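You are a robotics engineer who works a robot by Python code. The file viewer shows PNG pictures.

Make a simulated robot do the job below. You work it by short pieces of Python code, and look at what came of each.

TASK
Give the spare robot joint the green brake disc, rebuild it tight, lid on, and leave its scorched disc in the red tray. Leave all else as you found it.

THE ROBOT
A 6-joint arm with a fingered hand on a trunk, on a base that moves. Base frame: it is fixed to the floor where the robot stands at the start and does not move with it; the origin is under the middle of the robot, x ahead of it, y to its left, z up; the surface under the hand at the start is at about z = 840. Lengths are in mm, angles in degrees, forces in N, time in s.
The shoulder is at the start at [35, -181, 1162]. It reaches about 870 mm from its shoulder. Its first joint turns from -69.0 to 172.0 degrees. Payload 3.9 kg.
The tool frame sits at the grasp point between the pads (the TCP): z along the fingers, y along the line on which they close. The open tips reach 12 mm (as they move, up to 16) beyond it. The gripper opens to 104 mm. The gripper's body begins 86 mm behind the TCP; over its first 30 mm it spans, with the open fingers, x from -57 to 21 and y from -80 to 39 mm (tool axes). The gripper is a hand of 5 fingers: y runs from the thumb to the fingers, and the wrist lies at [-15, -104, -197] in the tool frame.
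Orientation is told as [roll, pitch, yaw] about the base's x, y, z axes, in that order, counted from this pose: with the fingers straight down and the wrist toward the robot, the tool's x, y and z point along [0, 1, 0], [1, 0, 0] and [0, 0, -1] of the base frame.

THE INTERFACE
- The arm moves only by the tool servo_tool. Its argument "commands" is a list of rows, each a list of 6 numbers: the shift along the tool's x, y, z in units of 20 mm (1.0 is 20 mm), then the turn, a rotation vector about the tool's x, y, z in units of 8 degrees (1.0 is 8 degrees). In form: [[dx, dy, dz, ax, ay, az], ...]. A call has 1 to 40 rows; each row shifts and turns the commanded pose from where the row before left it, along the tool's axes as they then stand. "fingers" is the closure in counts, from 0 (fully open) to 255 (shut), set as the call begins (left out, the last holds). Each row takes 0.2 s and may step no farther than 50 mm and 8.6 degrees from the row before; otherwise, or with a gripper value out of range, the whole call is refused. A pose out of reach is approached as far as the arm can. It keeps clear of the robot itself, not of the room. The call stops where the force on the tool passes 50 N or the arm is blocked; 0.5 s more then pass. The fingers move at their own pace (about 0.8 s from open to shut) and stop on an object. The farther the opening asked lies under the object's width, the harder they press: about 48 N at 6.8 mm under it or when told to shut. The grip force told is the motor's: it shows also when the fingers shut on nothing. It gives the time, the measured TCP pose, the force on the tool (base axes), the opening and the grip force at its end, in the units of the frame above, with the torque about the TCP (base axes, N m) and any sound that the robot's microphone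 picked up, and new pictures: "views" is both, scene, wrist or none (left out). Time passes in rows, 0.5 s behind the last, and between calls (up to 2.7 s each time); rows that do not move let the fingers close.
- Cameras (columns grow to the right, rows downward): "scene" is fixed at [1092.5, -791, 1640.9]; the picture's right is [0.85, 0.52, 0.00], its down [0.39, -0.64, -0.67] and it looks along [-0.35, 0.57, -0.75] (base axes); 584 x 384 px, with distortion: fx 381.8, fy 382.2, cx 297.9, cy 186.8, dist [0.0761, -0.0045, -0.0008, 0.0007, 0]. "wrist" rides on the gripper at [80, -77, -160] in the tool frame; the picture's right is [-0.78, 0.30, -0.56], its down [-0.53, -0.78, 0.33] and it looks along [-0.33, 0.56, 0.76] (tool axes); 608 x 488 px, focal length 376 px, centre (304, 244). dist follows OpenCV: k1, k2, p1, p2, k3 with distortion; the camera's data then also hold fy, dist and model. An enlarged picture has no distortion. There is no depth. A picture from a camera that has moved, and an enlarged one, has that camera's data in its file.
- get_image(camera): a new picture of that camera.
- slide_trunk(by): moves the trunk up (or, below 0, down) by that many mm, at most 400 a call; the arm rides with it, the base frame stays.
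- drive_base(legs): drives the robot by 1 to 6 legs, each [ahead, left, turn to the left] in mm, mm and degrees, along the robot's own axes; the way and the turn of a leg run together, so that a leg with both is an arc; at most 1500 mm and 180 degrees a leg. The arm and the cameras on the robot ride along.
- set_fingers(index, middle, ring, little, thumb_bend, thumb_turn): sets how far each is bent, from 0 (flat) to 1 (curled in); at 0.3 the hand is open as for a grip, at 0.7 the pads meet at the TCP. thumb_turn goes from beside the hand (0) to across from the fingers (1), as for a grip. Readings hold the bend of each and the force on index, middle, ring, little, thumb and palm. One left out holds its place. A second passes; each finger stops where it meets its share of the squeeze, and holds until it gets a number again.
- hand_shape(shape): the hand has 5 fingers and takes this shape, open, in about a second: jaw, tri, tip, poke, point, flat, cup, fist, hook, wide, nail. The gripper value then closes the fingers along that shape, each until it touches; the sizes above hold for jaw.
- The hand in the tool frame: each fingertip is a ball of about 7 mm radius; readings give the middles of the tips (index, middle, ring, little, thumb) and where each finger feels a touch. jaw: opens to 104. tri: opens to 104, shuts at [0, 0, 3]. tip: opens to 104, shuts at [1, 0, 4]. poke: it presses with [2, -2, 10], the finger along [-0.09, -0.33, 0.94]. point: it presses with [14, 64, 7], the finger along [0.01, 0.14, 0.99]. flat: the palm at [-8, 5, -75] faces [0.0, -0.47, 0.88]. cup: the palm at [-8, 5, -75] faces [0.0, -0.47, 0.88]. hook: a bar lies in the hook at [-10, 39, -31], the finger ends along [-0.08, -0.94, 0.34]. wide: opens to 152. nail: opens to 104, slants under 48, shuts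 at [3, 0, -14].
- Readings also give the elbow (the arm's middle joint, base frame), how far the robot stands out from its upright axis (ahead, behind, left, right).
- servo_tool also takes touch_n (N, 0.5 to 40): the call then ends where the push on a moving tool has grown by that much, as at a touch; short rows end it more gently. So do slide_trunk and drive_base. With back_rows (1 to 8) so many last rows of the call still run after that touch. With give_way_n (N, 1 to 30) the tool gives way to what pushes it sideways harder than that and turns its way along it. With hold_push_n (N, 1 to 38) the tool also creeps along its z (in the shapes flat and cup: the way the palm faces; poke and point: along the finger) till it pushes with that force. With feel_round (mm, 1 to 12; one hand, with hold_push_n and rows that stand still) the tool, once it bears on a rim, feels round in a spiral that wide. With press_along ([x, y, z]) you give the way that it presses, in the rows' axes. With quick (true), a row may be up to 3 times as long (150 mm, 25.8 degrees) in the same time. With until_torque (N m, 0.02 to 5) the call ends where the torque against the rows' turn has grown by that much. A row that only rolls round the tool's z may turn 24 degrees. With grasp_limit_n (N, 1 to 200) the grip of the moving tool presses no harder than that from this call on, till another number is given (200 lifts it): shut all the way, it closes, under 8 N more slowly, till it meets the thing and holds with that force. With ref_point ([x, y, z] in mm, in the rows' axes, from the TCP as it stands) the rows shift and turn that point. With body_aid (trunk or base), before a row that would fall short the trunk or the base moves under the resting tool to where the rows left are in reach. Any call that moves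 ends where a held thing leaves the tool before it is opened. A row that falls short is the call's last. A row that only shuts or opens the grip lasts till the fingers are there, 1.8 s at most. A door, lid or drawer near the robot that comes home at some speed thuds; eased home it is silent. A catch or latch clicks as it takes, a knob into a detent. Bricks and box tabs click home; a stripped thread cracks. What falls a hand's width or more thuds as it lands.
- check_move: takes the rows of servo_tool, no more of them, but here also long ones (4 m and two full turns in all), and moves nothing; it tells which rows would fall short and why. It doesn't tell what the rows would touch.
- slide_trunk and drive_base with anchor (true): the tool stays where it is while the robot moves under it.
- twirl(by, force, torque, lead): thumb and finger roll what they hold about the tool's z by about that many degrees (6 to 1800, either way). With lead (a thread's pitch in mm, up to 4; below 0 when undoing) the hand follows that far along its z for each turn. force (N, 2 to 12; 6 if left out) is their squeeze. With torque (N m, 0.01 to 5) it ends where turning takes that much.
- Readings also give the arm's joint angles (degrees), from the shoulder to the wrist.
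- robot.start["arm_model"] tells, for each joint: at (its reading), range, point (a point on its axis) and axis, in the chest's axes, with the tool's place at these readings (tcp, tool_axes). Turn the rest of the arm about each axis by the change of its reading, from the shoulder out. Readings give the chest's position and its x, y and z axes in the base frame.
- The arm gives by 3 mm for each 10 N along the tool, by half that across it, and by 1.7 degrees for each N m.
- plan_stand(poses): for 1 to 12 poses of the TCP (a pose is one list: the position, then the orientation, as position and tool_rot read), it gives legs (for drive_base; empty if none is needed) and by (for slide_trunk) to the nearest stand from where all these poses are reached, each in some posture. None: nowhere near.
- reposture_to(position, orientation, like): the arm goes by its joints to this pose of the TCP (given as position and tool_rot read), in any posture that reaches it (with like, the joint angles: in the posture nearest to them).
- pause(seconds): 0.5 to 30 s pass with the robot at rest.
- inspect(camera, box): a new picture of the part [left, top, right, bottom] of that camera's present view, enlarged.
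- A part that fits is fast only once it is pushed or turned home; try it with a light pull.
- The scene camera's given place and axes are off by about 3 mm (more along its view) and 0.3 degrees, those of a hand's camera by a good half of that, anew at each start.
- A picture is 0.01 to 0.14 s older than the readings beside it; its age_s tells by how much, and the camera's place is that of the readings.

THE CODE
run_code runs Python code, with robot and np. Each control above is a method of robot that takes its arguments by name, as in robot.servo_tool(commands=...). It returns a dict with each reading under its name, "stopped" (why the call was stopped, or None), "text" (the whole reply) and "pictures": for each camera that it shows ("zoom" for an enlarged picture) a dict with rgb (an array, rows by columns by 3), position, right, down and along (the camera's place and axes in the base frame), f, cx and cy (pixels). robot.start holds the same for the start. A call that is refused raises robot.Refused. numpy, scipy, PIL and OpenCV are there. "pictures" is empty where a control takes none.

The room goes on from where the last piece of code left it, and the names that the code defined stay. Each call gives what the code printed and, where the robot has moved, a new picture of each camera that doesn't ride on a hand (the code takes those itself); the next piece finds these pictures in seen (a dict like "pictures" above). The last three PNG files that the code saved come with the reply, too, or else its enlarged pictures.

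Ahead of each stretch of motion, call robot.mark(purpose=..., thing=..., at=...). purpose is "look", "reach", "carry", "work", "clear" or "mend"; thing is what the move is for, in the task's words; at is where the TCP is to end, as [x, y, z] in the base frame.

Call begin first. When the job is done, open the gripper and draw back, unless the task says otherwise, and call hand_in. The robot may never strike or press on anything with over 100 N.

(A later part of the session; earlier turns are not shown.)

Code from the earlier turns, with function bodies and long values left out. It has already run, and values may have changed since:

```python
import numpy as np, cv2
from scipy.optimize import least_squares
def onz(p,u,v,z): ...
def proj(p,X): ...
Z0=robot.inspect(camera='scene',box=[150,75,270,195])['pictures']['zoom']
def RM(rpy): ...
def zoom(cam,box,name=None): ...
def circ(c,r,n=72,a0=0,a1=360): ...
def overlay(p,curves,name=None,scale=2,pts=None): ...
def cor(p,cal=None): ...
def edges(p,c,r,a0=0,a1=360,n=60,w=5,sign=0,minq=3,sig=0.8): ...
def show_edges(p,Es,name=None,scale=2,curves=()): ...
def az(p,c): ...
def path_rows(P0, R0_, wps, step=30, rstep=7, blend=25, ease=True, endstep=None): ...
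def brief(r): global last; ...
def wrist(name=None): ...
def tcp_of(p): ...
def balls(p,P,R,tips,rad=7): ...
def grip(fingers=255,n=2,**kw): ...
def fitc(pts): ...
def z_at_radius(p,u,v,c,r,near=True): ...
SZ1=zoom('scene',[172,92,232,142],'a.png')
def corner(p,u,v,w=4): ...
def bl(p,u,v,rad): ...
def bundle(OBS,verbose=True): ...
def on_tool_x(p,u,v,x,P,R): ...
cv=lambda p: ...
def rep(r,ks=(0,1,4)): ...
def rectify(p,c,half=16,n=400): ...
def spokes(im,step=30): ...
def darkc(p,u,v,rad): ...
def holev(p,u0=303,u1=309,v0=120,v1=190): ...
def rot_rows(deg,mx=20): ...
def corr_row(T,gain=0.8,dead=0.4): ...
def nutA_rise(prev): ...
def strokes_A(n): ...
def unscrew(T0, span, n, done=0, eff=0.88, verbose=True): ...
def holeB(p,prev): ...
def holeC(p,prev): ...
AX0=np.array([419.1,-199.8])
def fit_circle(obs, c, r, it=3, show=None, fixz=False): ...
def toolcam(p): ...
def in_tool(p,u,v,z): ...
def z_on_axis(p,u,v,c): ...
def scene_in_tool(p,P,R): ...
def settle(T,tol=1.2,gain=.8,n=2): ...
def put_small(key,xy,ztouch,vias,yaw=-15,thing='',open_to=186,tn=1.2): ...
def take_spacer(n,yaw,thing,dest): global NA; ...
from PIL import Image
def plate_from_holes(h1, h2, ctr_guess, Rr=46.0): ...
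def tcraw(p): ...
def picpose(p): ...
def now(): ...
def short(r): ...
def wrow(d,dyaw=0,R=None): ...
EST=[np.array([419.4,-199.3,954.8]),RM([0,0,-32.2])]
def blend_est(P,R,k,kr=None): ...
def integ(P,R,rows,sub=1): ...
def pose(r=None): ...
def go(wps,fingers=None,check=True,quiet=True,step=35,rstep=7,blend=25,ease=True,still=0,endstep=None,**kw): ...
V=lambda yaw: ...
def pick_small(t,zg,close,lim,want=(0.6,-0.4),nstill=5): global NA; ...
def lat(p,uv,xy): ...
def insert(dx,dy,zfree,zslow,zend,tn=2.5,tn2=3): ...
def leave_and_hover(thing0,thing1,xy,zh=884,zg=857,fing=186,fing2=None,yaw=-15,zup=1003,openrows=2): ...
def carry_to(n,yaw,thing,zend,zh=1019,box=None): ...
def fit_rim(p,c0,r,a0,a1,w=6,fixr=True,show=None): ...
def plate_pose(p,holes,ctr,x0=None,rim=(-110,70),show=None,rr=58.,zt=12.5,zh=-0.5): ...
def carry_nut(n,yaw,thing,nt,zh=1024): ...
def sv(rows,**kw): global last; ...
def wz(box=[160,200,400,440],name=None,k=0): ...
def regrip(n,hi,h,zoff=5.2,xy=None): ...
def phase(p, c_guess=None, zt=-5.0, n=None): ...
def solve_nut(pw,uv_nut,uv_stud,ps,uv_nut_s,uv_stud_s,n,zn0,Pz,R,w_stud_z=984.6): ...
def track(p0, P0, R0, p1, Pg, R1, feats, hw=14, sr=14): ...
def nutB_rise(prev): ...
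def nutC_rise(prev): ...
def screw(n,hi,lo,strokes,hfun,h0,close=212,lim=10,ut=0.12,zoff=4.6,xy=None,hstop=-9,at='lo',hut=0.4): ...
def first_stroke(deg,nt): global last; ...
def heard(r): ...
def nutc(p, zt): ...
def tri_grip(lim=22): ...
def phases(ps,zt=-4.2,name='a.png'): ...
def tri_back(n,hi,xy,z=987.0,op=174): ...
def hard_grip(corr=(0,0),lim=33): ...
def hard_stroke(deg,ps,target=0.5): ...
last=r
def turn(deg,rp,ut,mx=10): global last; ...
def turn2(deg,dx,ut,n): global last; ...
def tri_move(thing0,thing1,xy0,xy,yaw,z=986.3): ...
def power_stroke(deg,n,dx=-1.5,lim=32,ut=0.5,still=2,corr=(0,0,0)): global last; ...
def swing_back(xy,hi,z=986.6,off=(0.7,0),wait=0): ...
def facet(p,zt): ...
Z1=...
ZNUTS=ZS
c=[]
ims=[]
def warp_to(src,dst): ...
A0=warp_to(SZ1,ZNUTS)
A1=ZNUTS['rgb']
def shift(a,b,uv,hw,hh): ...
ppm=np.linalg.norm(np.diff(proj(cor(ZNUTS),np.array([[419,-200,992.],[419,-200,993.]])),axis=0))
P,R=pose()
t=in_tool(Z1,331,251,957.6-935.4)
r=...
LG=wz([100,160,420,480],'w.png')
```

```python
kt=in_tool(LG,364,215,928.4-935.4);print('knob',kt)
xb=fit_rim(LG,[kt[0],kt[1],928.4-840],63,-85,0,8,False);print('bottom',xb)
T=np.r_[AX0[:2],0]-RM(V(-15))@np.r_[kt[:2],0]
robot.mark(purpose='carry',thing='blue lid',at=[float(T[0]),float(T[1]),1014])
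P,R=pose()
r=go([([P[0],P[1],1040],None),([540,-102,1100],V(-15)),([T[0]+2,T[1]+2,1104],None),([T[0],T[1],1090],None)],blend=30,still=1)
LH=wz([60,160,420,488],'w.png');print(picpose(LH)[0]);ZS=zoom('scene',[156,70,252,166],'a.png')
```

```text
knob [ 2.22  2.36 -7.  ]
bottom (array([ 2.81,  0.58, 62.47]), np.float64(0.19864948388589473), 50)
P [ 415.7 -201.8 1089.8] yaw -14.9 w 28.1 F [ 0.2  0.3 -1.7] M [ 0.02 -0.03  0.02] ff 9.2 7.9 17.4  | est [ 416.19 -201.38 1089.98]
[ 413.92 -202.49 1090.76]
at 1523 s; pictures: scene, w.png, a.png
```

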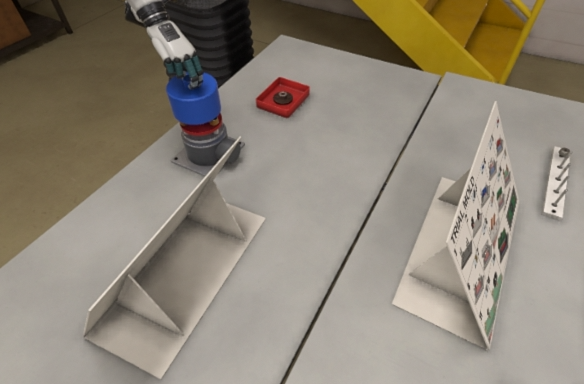

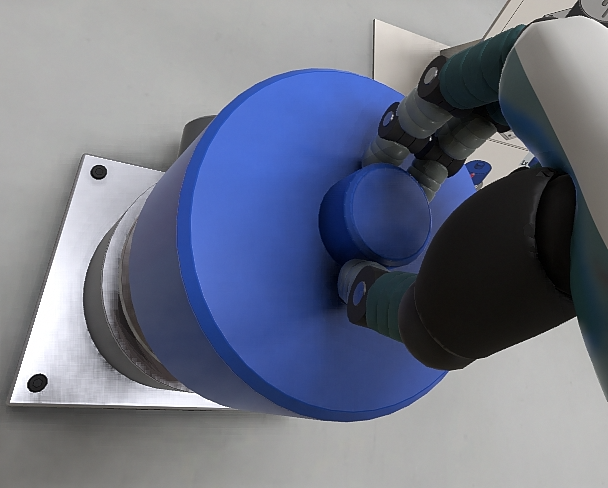

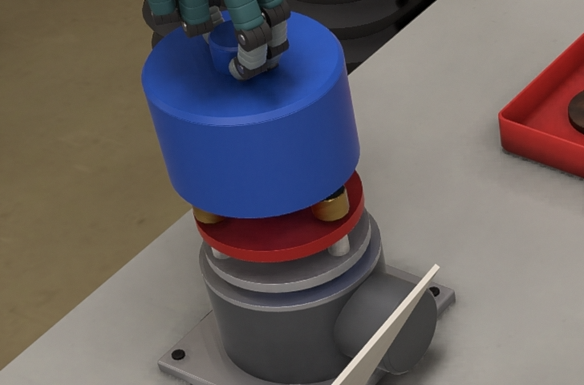

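```python
P,R=pose()
def fit_rim_w(p,c0,r,a0,a1,w=6,fixr=True):
    x=np.array([c0[0],c0[1],r],float)
    for k in range(3):
        E=edges(p,[x[0],x[1],c0[2]],x[2],a0,a1,50,w if k==0 else 2.5)
        X=np.array([onz(cor(p),u,v,c0[2])[:2] for u,v in E])
        s=least_squares(lambda y:np.r_[np.linalg.norm(X-y[:2],axis=1)-y[2],(y[2]-r)*(10 if fixr else 1e-3)],x,loss='soft_l1',f_scale=.15);x=s.x
    return x,round(float(np.sqrt(np.mean(s.fun**2))),2),len(E)
zt=1090.2
xb0=fit_rim(LG,[2.8,0.6,88.4],62.7,-85,0,4,True);xt0=fit_rim(LG,[2.2,2,15.5],62.7,-120,40,5,True)
xb=fit_rim(LH,[2.8,0.6,88.4],62.7,-85,0,4,True,'w.png');xt=fit_rim(LH,[2.2,2,15.5],62.7,-120,40,5,True)
print('table: bottom',xb0,'top',xt0);print('held: bottom',xb,'top',xt)
A_=R.T@(np.r_[AX0[:2],923]-np.array([415,-202,zt]));print(A_)
xa=fit_rim(LH,A_,63.6,-85,10,4,True,'b.png');print('body',xa)
ZS3=zoom('scene',[160,72,232,144])
for z_ in (1001,1002,1003): print(z_,fit_rim_w(ZS3,[418,-200,z_],62.7,-125,35,7,True))
x=fit_rim_w(ZS3,[418,-200,1002],62.7,-125,35,7,False);print(x)
print('body by scene',fit_rim_w(ZS3,[419,-200,923],63.6,-125,-20,4,True))
overlay(cor(ZS3),[circ([x[0][0],x[0][1],1002],x[0][2],144),circ([x[0][0],x[0][1],1075],x[0][2],144)],'a.png',2);
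```

```text
table: bottom (array([ 2.66,  0.79, 62.7 ]), np.float64(0.21435683825663202), 50) top (array([ 2.79,  0.89, 62.71]), np.float64(0.1533131263016685), 42)
held: bottom (array([ 3.27, -0.06, 62.7 ]), np.float64(0.19382400816388898), 46) top (array([ 3.13,  0.8 , 62.71]), np.float64(0.17503913594058595), 40)
[  3.27   3.39 167.2 ]
body (array([ 3.68,  4.67, 63.6 ]), np.float64(0.42518457387938774), 46)
1001 (array([ 417.14, -202.07,   62.75]), 0.3, 49)
1002 (array([ 418.15, -202.95,   62.73]), 0.26, 49)
1003 (array([ 419.12, -203.79,   62.72]), 0.23, 49)
(array([ 417.57, -202.45,   63.33]), 0.12, 49)
body by scene (array([ 425.65, -203.94,   63.6 ]), 0.29, 10)
at 1523 s; pictures: w.png, b.png, a.png
```

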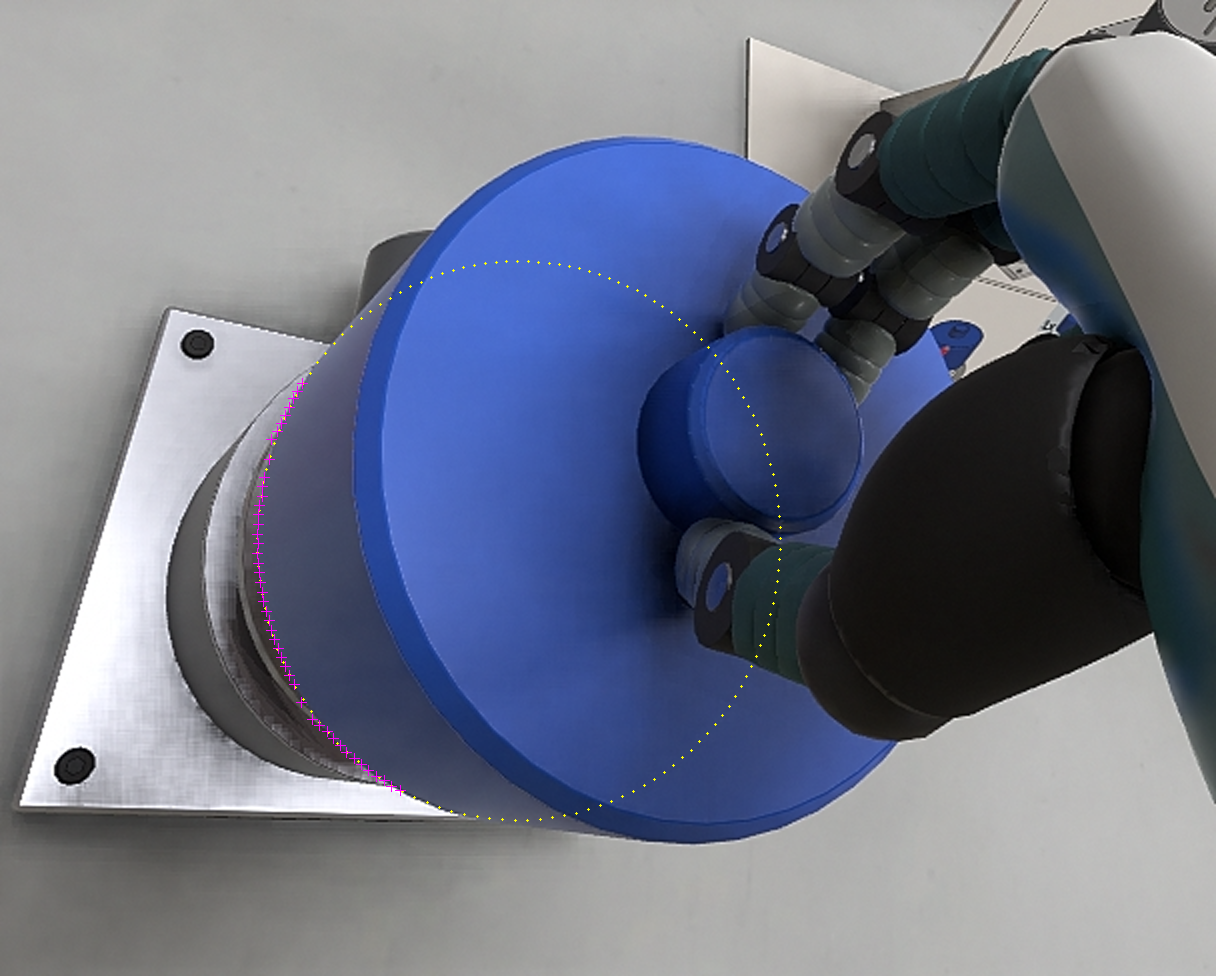

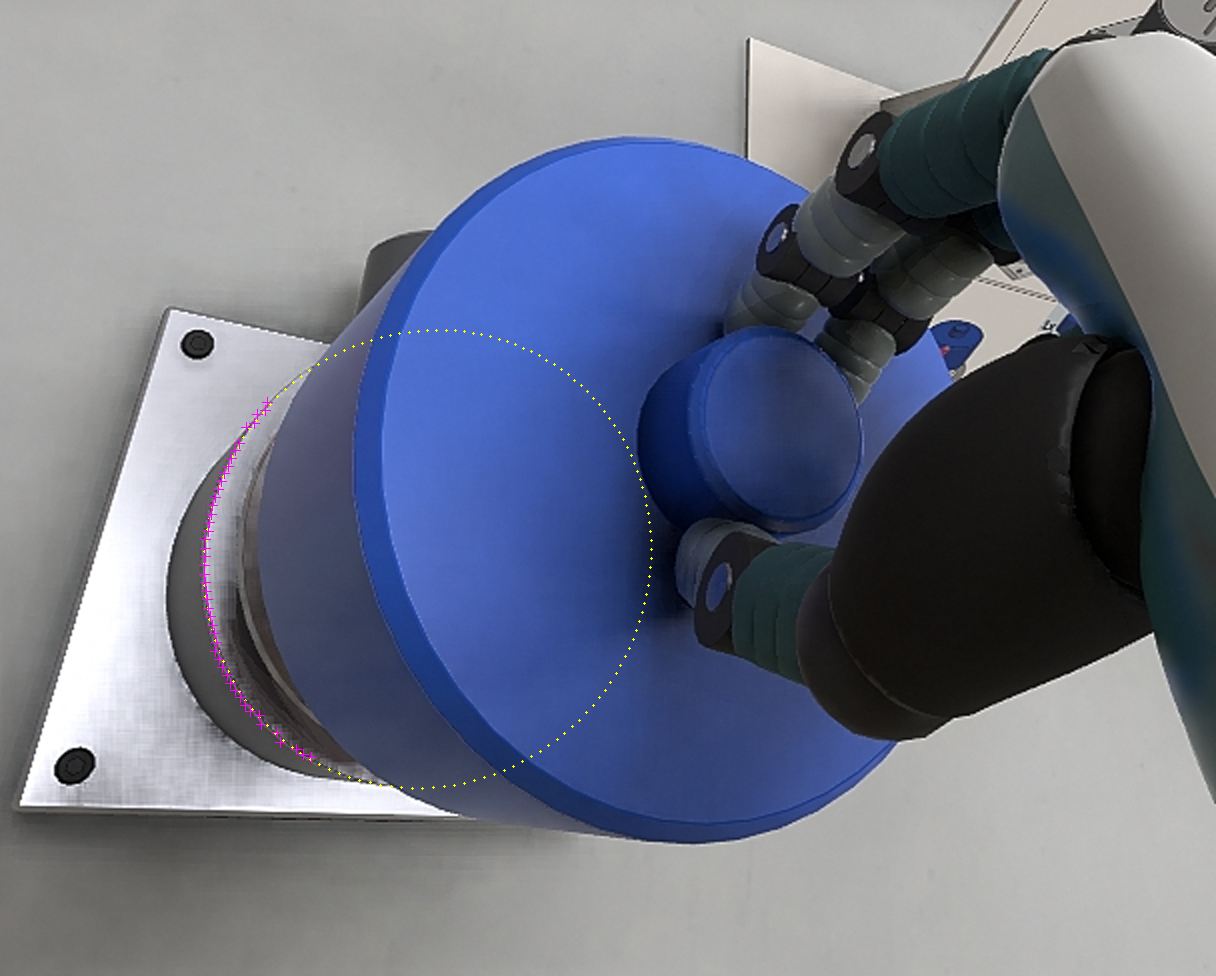

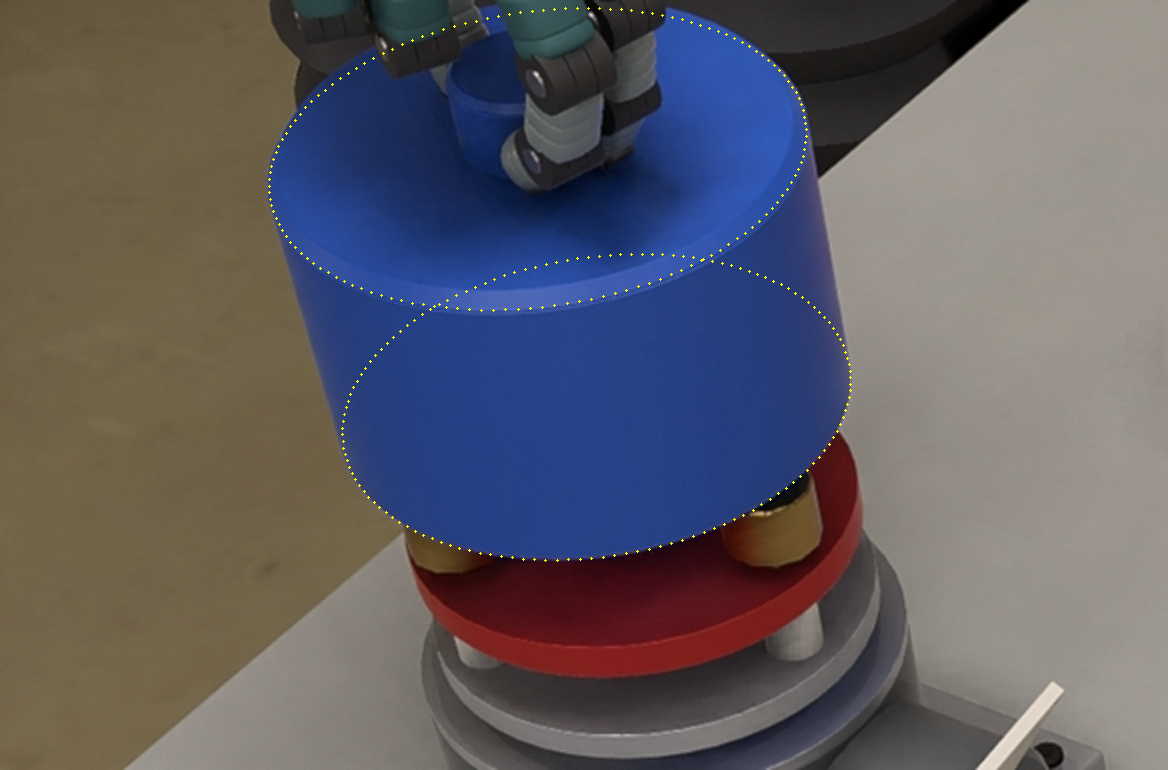

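```python
r=go([([418.3,-201.8,1087],None),([418.3,-201.8,1083.5],None)],step=2,ease=False,blend=1,still=1,check=False)
LH=wz([60,160,420,488]);Pp=picpose(LH)[0];print(Pp);ZS3=zoom('scene',[160,72,232,144],'a.png')
zt=(Pp[2]+r['position'][2]+1083.5)/3;P,R=pose()
xb=fit_rim(LH,[3,0.3,88.4],63,-85,0,4,True);xa=fit_rim(LH,[3,0.3,zt-923],63.6,-70,10,3,True,'w.png');print(xb,xa)
x=fit_rim_w(ZS3,[419.5,-200.5,zt-88.6],63.3,-125,35,7,True);print(zt,x,(np.array([419.5,-200.5])-x[0][:2])@np.array([[.66,.75],[.75,-.66]]).T)
```

```text
P [ 416.9 -200.9 1084.7] yaw -15.0 w 28.1 F [ 0.5 -0.1 -2. ] M [ 0.02 -0.01  0.02] ff 9.3 7.7 17.4  | est [ 418.16 -201.71 1083.62]
[ 418.06 -199.89 1084.58]
(array([ 2.94,  0.12, 63.  ]), np.float64(0.13622343906932777), 46) (array([ 4.52, -6.55, 63.6 ]), np.float64(0.5452469873326201), 32)
1084.2596759146666 (array([ 420.01, -200.48,   63.3 ]), 0.16, 50) [-0.35 -0.37]
at 1524 s; pictures: scene, a.png, w.png
```

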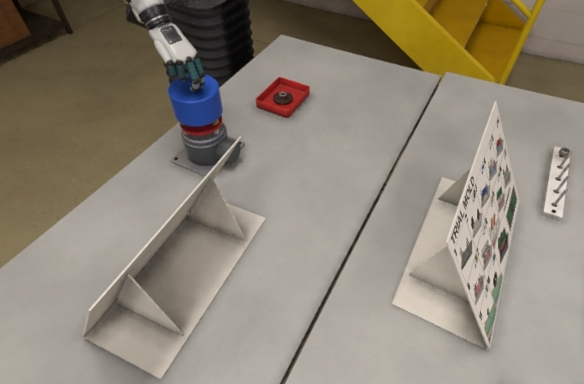

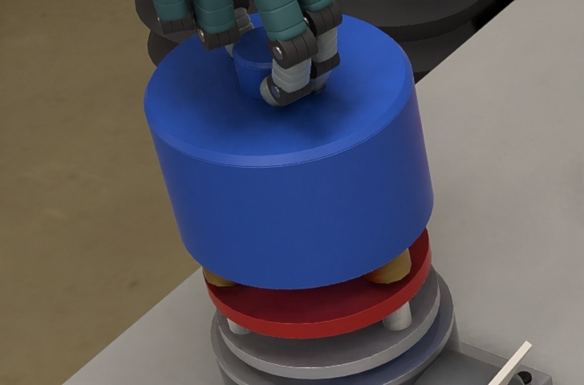

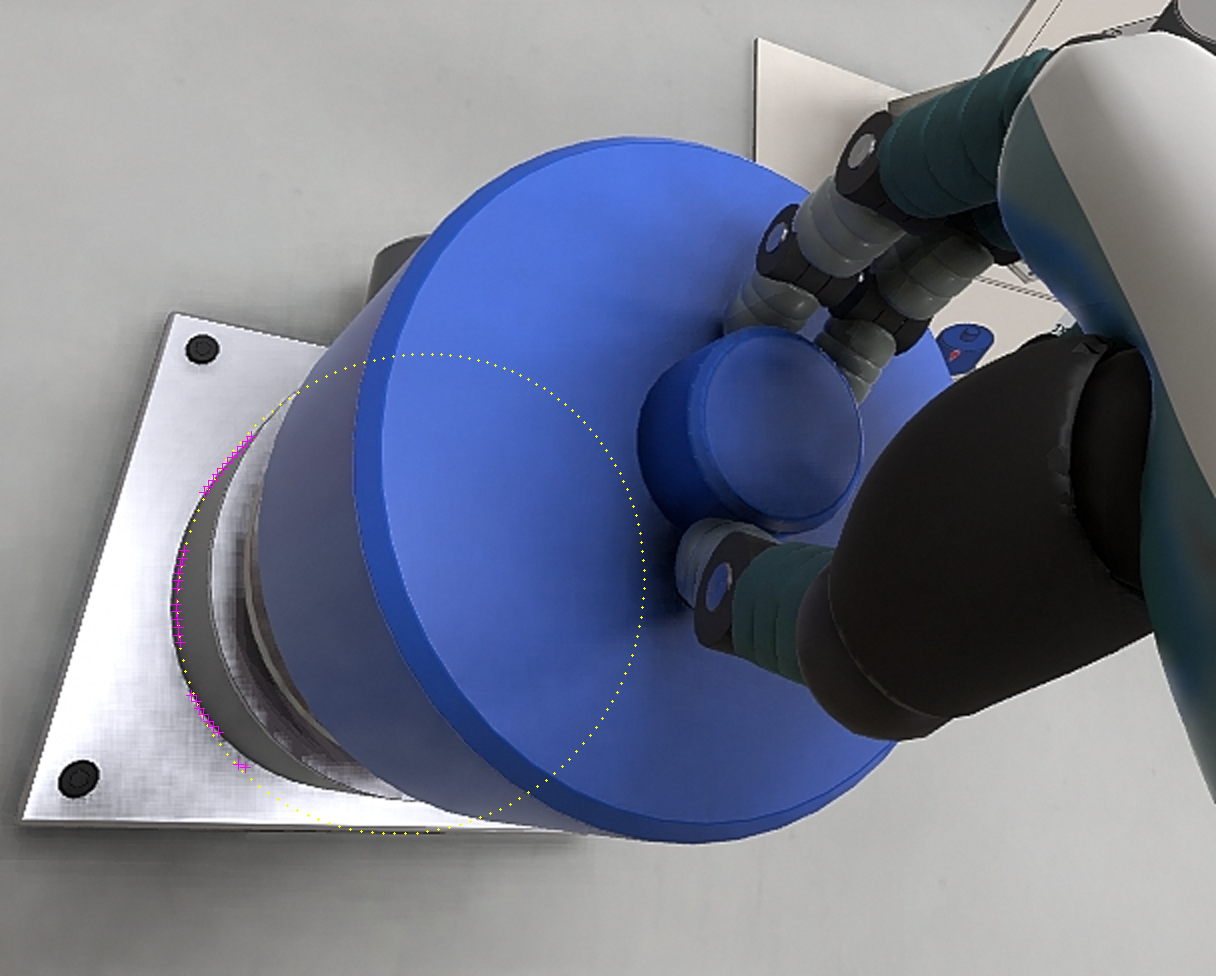

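```python
r=go([([418.0,-201.7,1075],None)],step=2.5,ease=False,touch_n=4,check=False)
if not r['stopped']:
    r=go([([418.0,-201.7,1022],None),([418.0,-201.7,1011],None)],step=4,ease=False,touch_n=5,check=False);print(heard(r))
LH=wz([60,160,420,488],'w.png');print(picpose(LH)[0]);ZS3=zoom('scene',[160,92,240,172],'a.png')
```

```text
P [ 416.  -200.8 1075.6] yaw -14.9 w 26.9 F [ 0.1 -0.7 -1.2] M [-0.02  0.   -0.03] ff 10.0 7.4 17.5  | est [ 417.8  -201.61 1075.06]
P [ 417.4 -202.5 1014.3] yaw -14.9 w 26.8 F [-0.1  0.5 -0.1] M [-0.01 -0.03  0.  ] ff 10.2 8.0 18.2 stopped in row 17: the force on the tool changed by as much  | est [ 417.94 -201.78 1014.38]

[ 418.71 -201.85 1015.57]
at 1530 s; pictures: scene, w.png, a.png
```

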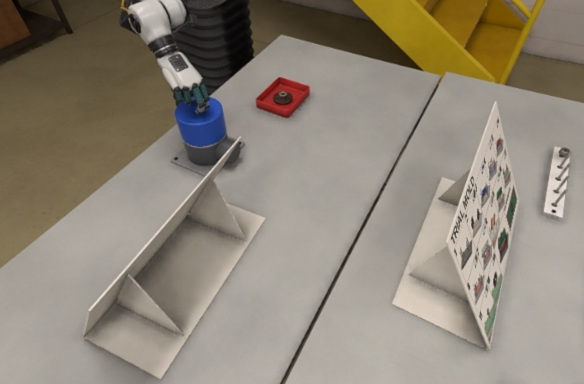

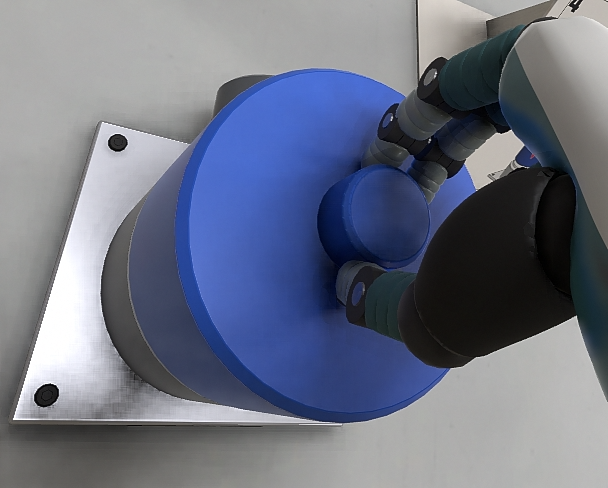

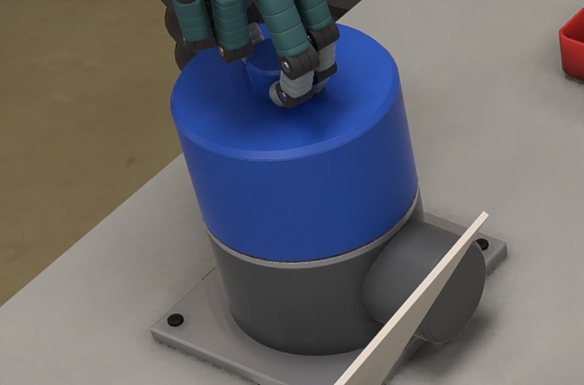

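```python
robot.mark(purpose='work',thing='blue lid',at=[418,-201.7,1012])
r=sv([[0]*6]*7,hold_push_n=20);brief(r)
ZS4=zoom('scene',[160,92,240,172],'a.png')
```

```text
None t 1531.8 P [415.9, -202.5, 1014.7] [-0.4, -0.6, -14.9] F [2.0, -0.6, 18.6] M [0.15, 0.23, -0.02] w 27.3 g 19.8 ff [13.2, 10.3, 0.0, 0.0, 28.1, 0.0]
    ['mean force: [1.9, -0.9, 14.31]', 'touch: [[7.8, 18.9, 4.4], [-6.5, 17.3, 3.5], -, -, [2.1, -18.7, 5.8]]', "joints allow a turn about the tool's z of: [100.0, -30.0]", 'heard: snap', 'stops so far: 1']
at 1532 s; pictures: scene, a.png
```

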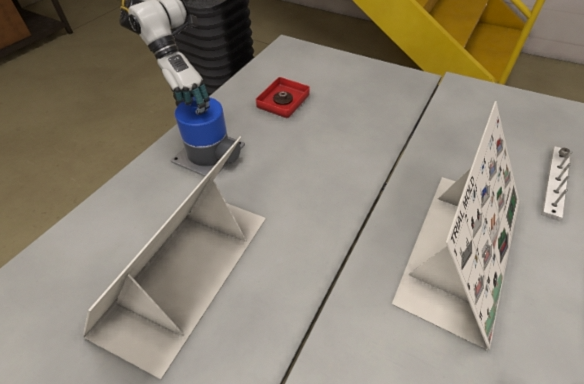

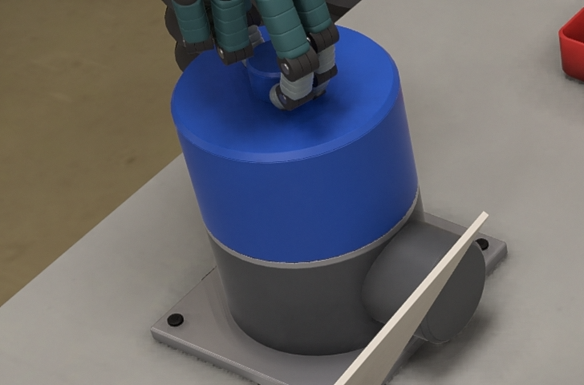

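```python
r=sv([[0,0,-2.5/20,0,0,0]]*2+[[0]*6]);print(short(r),heard(r))
for k in range(4):
    Fz=r['ft_force'][2]
    if Fz<-3.3 or heard(r): break
    d=float(np.clip((Fz+4.3)*0.3,0.5,2.5))
    r=sv([[0,0,-d/20,0,0,0],[0]*6,[0]*6]);print(d,short(r),r.get('mean force'),heard(r))
ZS5=zoom('scene',[160,92,240,172],'a.png')
for uv in [(300,262),(230,245),(400,225)]: print(shift(ZS4['rgb'][...,::-1],ZS5['rgb'][...,::-1],uv,14,14))
```

```text
P [ 416.2 -202.7 1014.5] yaw -14.9 w 28.2 F [ 1.  -0.2 10.2] M [ 0.06 -0.03 -0.02] ff 13.3 9.8 23.7  
EST off by [-1.37 -0.88 -7.18]
2.5 P [ 416.2 -202.8 1014.5] yaw -14.8 w 28.1 F [ 0.2 -1.6  7.3] M [ 0.03 -0.04 -0.01] ff 12.4 9.4 21.5  [0.51, -0.43, 7.73] 
2.5 P [ 416.2 -202.6 1014.6] yaw -14.9 w 28.1 F [ 1.7 -3.1  3.7] M [ 0.01 -0.09 -0.06] ff 12.2 10.3 19.1  [1.59, -2.36, 3.85] 
2.4 P [ 416.3 -202.7 1014.8] yaw -14.9 w 27.6 F [-0.5 -1.1  0.6] M [-0.01 -0.11 -0.02] ff 10.7 9.4 18.9  [-0.65, -1.33, 0.88] 
1.4699999999999998 P [ 416.1 -202.6 1015. ] yaw -14.9 w 27.9 F [ 1.8 -3.2 -2.7] M [-0.01 -0.06 -0.03] ff 10.9 10.1 17.4  [1.61, -2.53, -2.18] 
(np.float64(0.1), np.float64(0.0), 1.0)
(np.float64(0.0), np.float64(0.0), 0.999)
(np.float64(0.0), np.float64(0.1), 0.999)
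at 1535 s; pictures: scene, a.png
```

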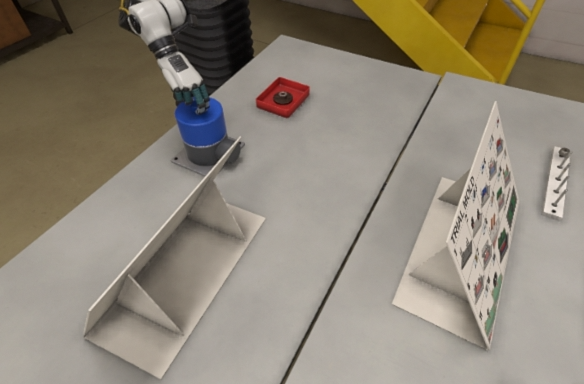

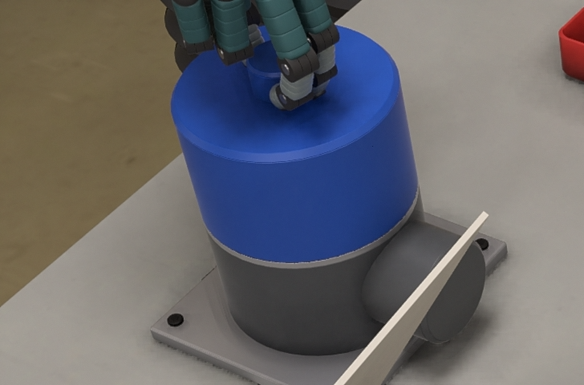

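```python
r=sv([[0,0,-1.7/20,0,0,0],[0]*6,[0]*6]);print(short(r),r.get('mean force'),heard(r))
ZS5=zoom('scene',[160,92,240,172],'a.png')
for uv in [(300,262),(230,245),(400,225)]: print(shift(ZS4['rgb'][...,::-1],ZS5['rgb'][...,::-1],uv,14,14))
```

```text
EST off by [ 1.83  0.93 -6.97]
P [ 418.  -201.8 1014.4] yaw -14.9 w 27.6 F [-0.1 -1.  -6.4] M [-0.02 -0.05 -0.01] ff 9.7 8.5 18.0  [-0.49, -1.53, -5.62] 
(np.float64(0.2), np.float64(0.0), 1.0)
(np.float64(0.0), np.float64(0.0), 0.999)
(np.float64(0.0), np.float64(0.1), 0.999)
at 1536 s; pictures: scene, a.png
```

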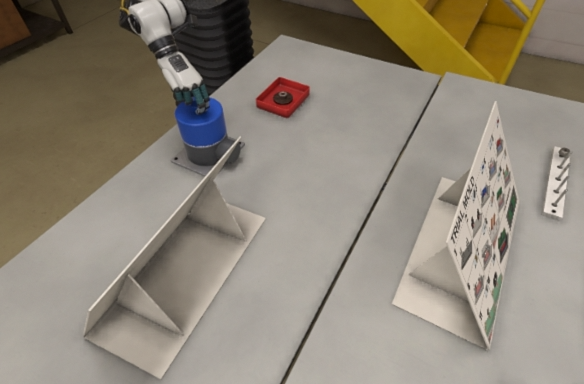

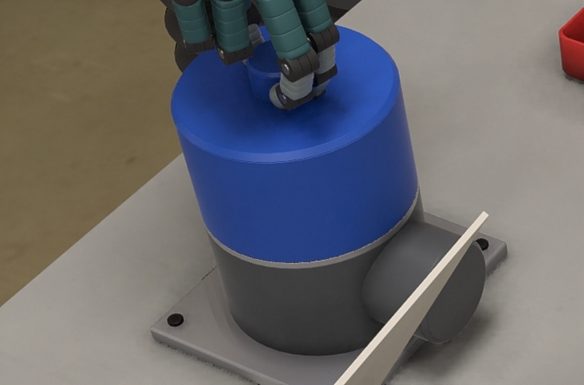

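```python
robot.mark(purpose='clear',thing='blue lid',at=[430,-40,1090])
r=sv([[0]*6]*2,fingers=110);print(short(r),heard(r))
EST[0]=np.array(r['position']);EST[1]=pose(r)[1]
P,R=pose()
r=go([([P[0],P[1],1075],None),([430,-40,1090],V(-15))],fingers=40,blend=25);print(heard(r))
ZE=zoom('scene',[150,60,380,200],'a.png');ZE2=zoom('scene',[160,92,240,172])
A0=warp_to(Z0,ZE2);Image.fromarray(np.hstack([A0,ZE2['rgb']])).save('b.png')
S1=robot.get_image(camera='scene')['pictures']['scene'];S0=robot.start['pictures']['scene']
d=np.abs(cv2.GaussianBlur(S1['rgb'].astype(np.float32),(0,0),1)-cv2.GaussianBlur(S0['rgb'].astype(np.float32),(0,0),1)).max(2)
Image.fromarray(np.vstack([np.hstack([S0['rgb'],S1['rgb']]),np.hstack([np.repeat(np.clip(d*4,0,255).astype(np.uint8)[...,None],3,2),np.zeros_like(S1['rgb'])])])).save('c.png')
```

```text
P [ 417.8 -201.8 1013.6] yaw -14.9 w 59.6 F [ 0.5 -0.2 -0.1] M [0.02 0.03 0.01] ff 0.0 0.0 0.0  
P [ 429.5  -40.4 1096.5] yaw -15.3 w 87.8 F [-0.2 -0.6  0.3] M [0.03 0.02 0.  ] ff 0.1 0.1 0.1  | est [ 429.95  -40.04 1090.65]
at 1541 s; pictures: scene, a.png, b.png, c.png
```

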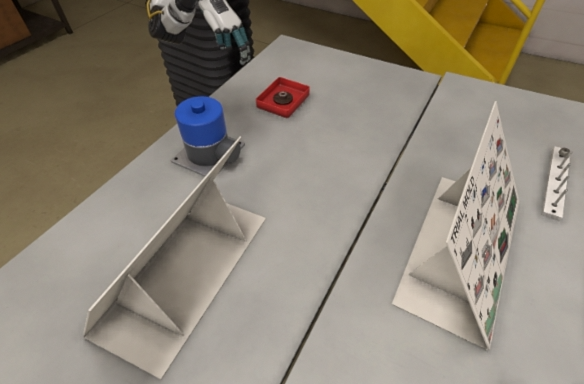

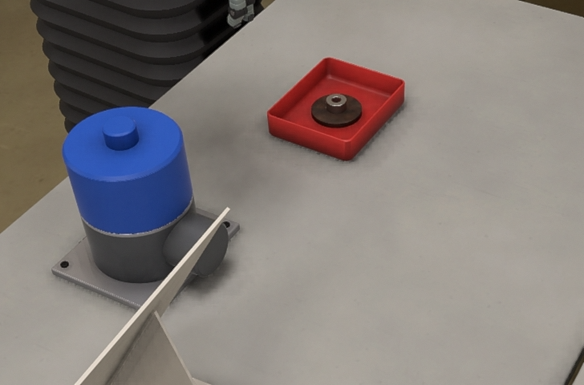

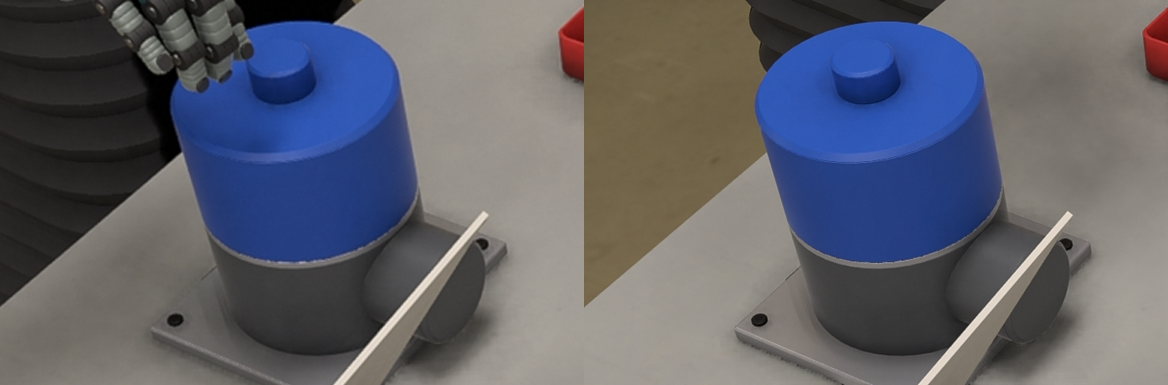

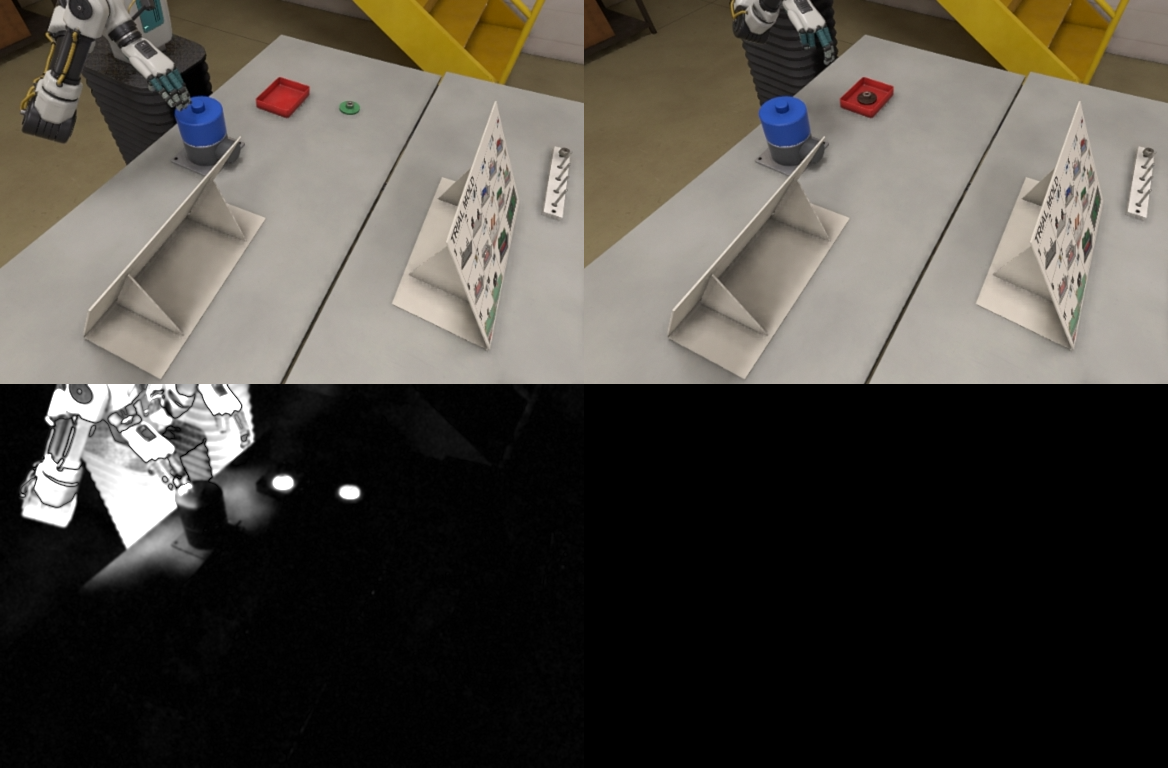

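Request:
hand_in()

```text
Handed in.
```

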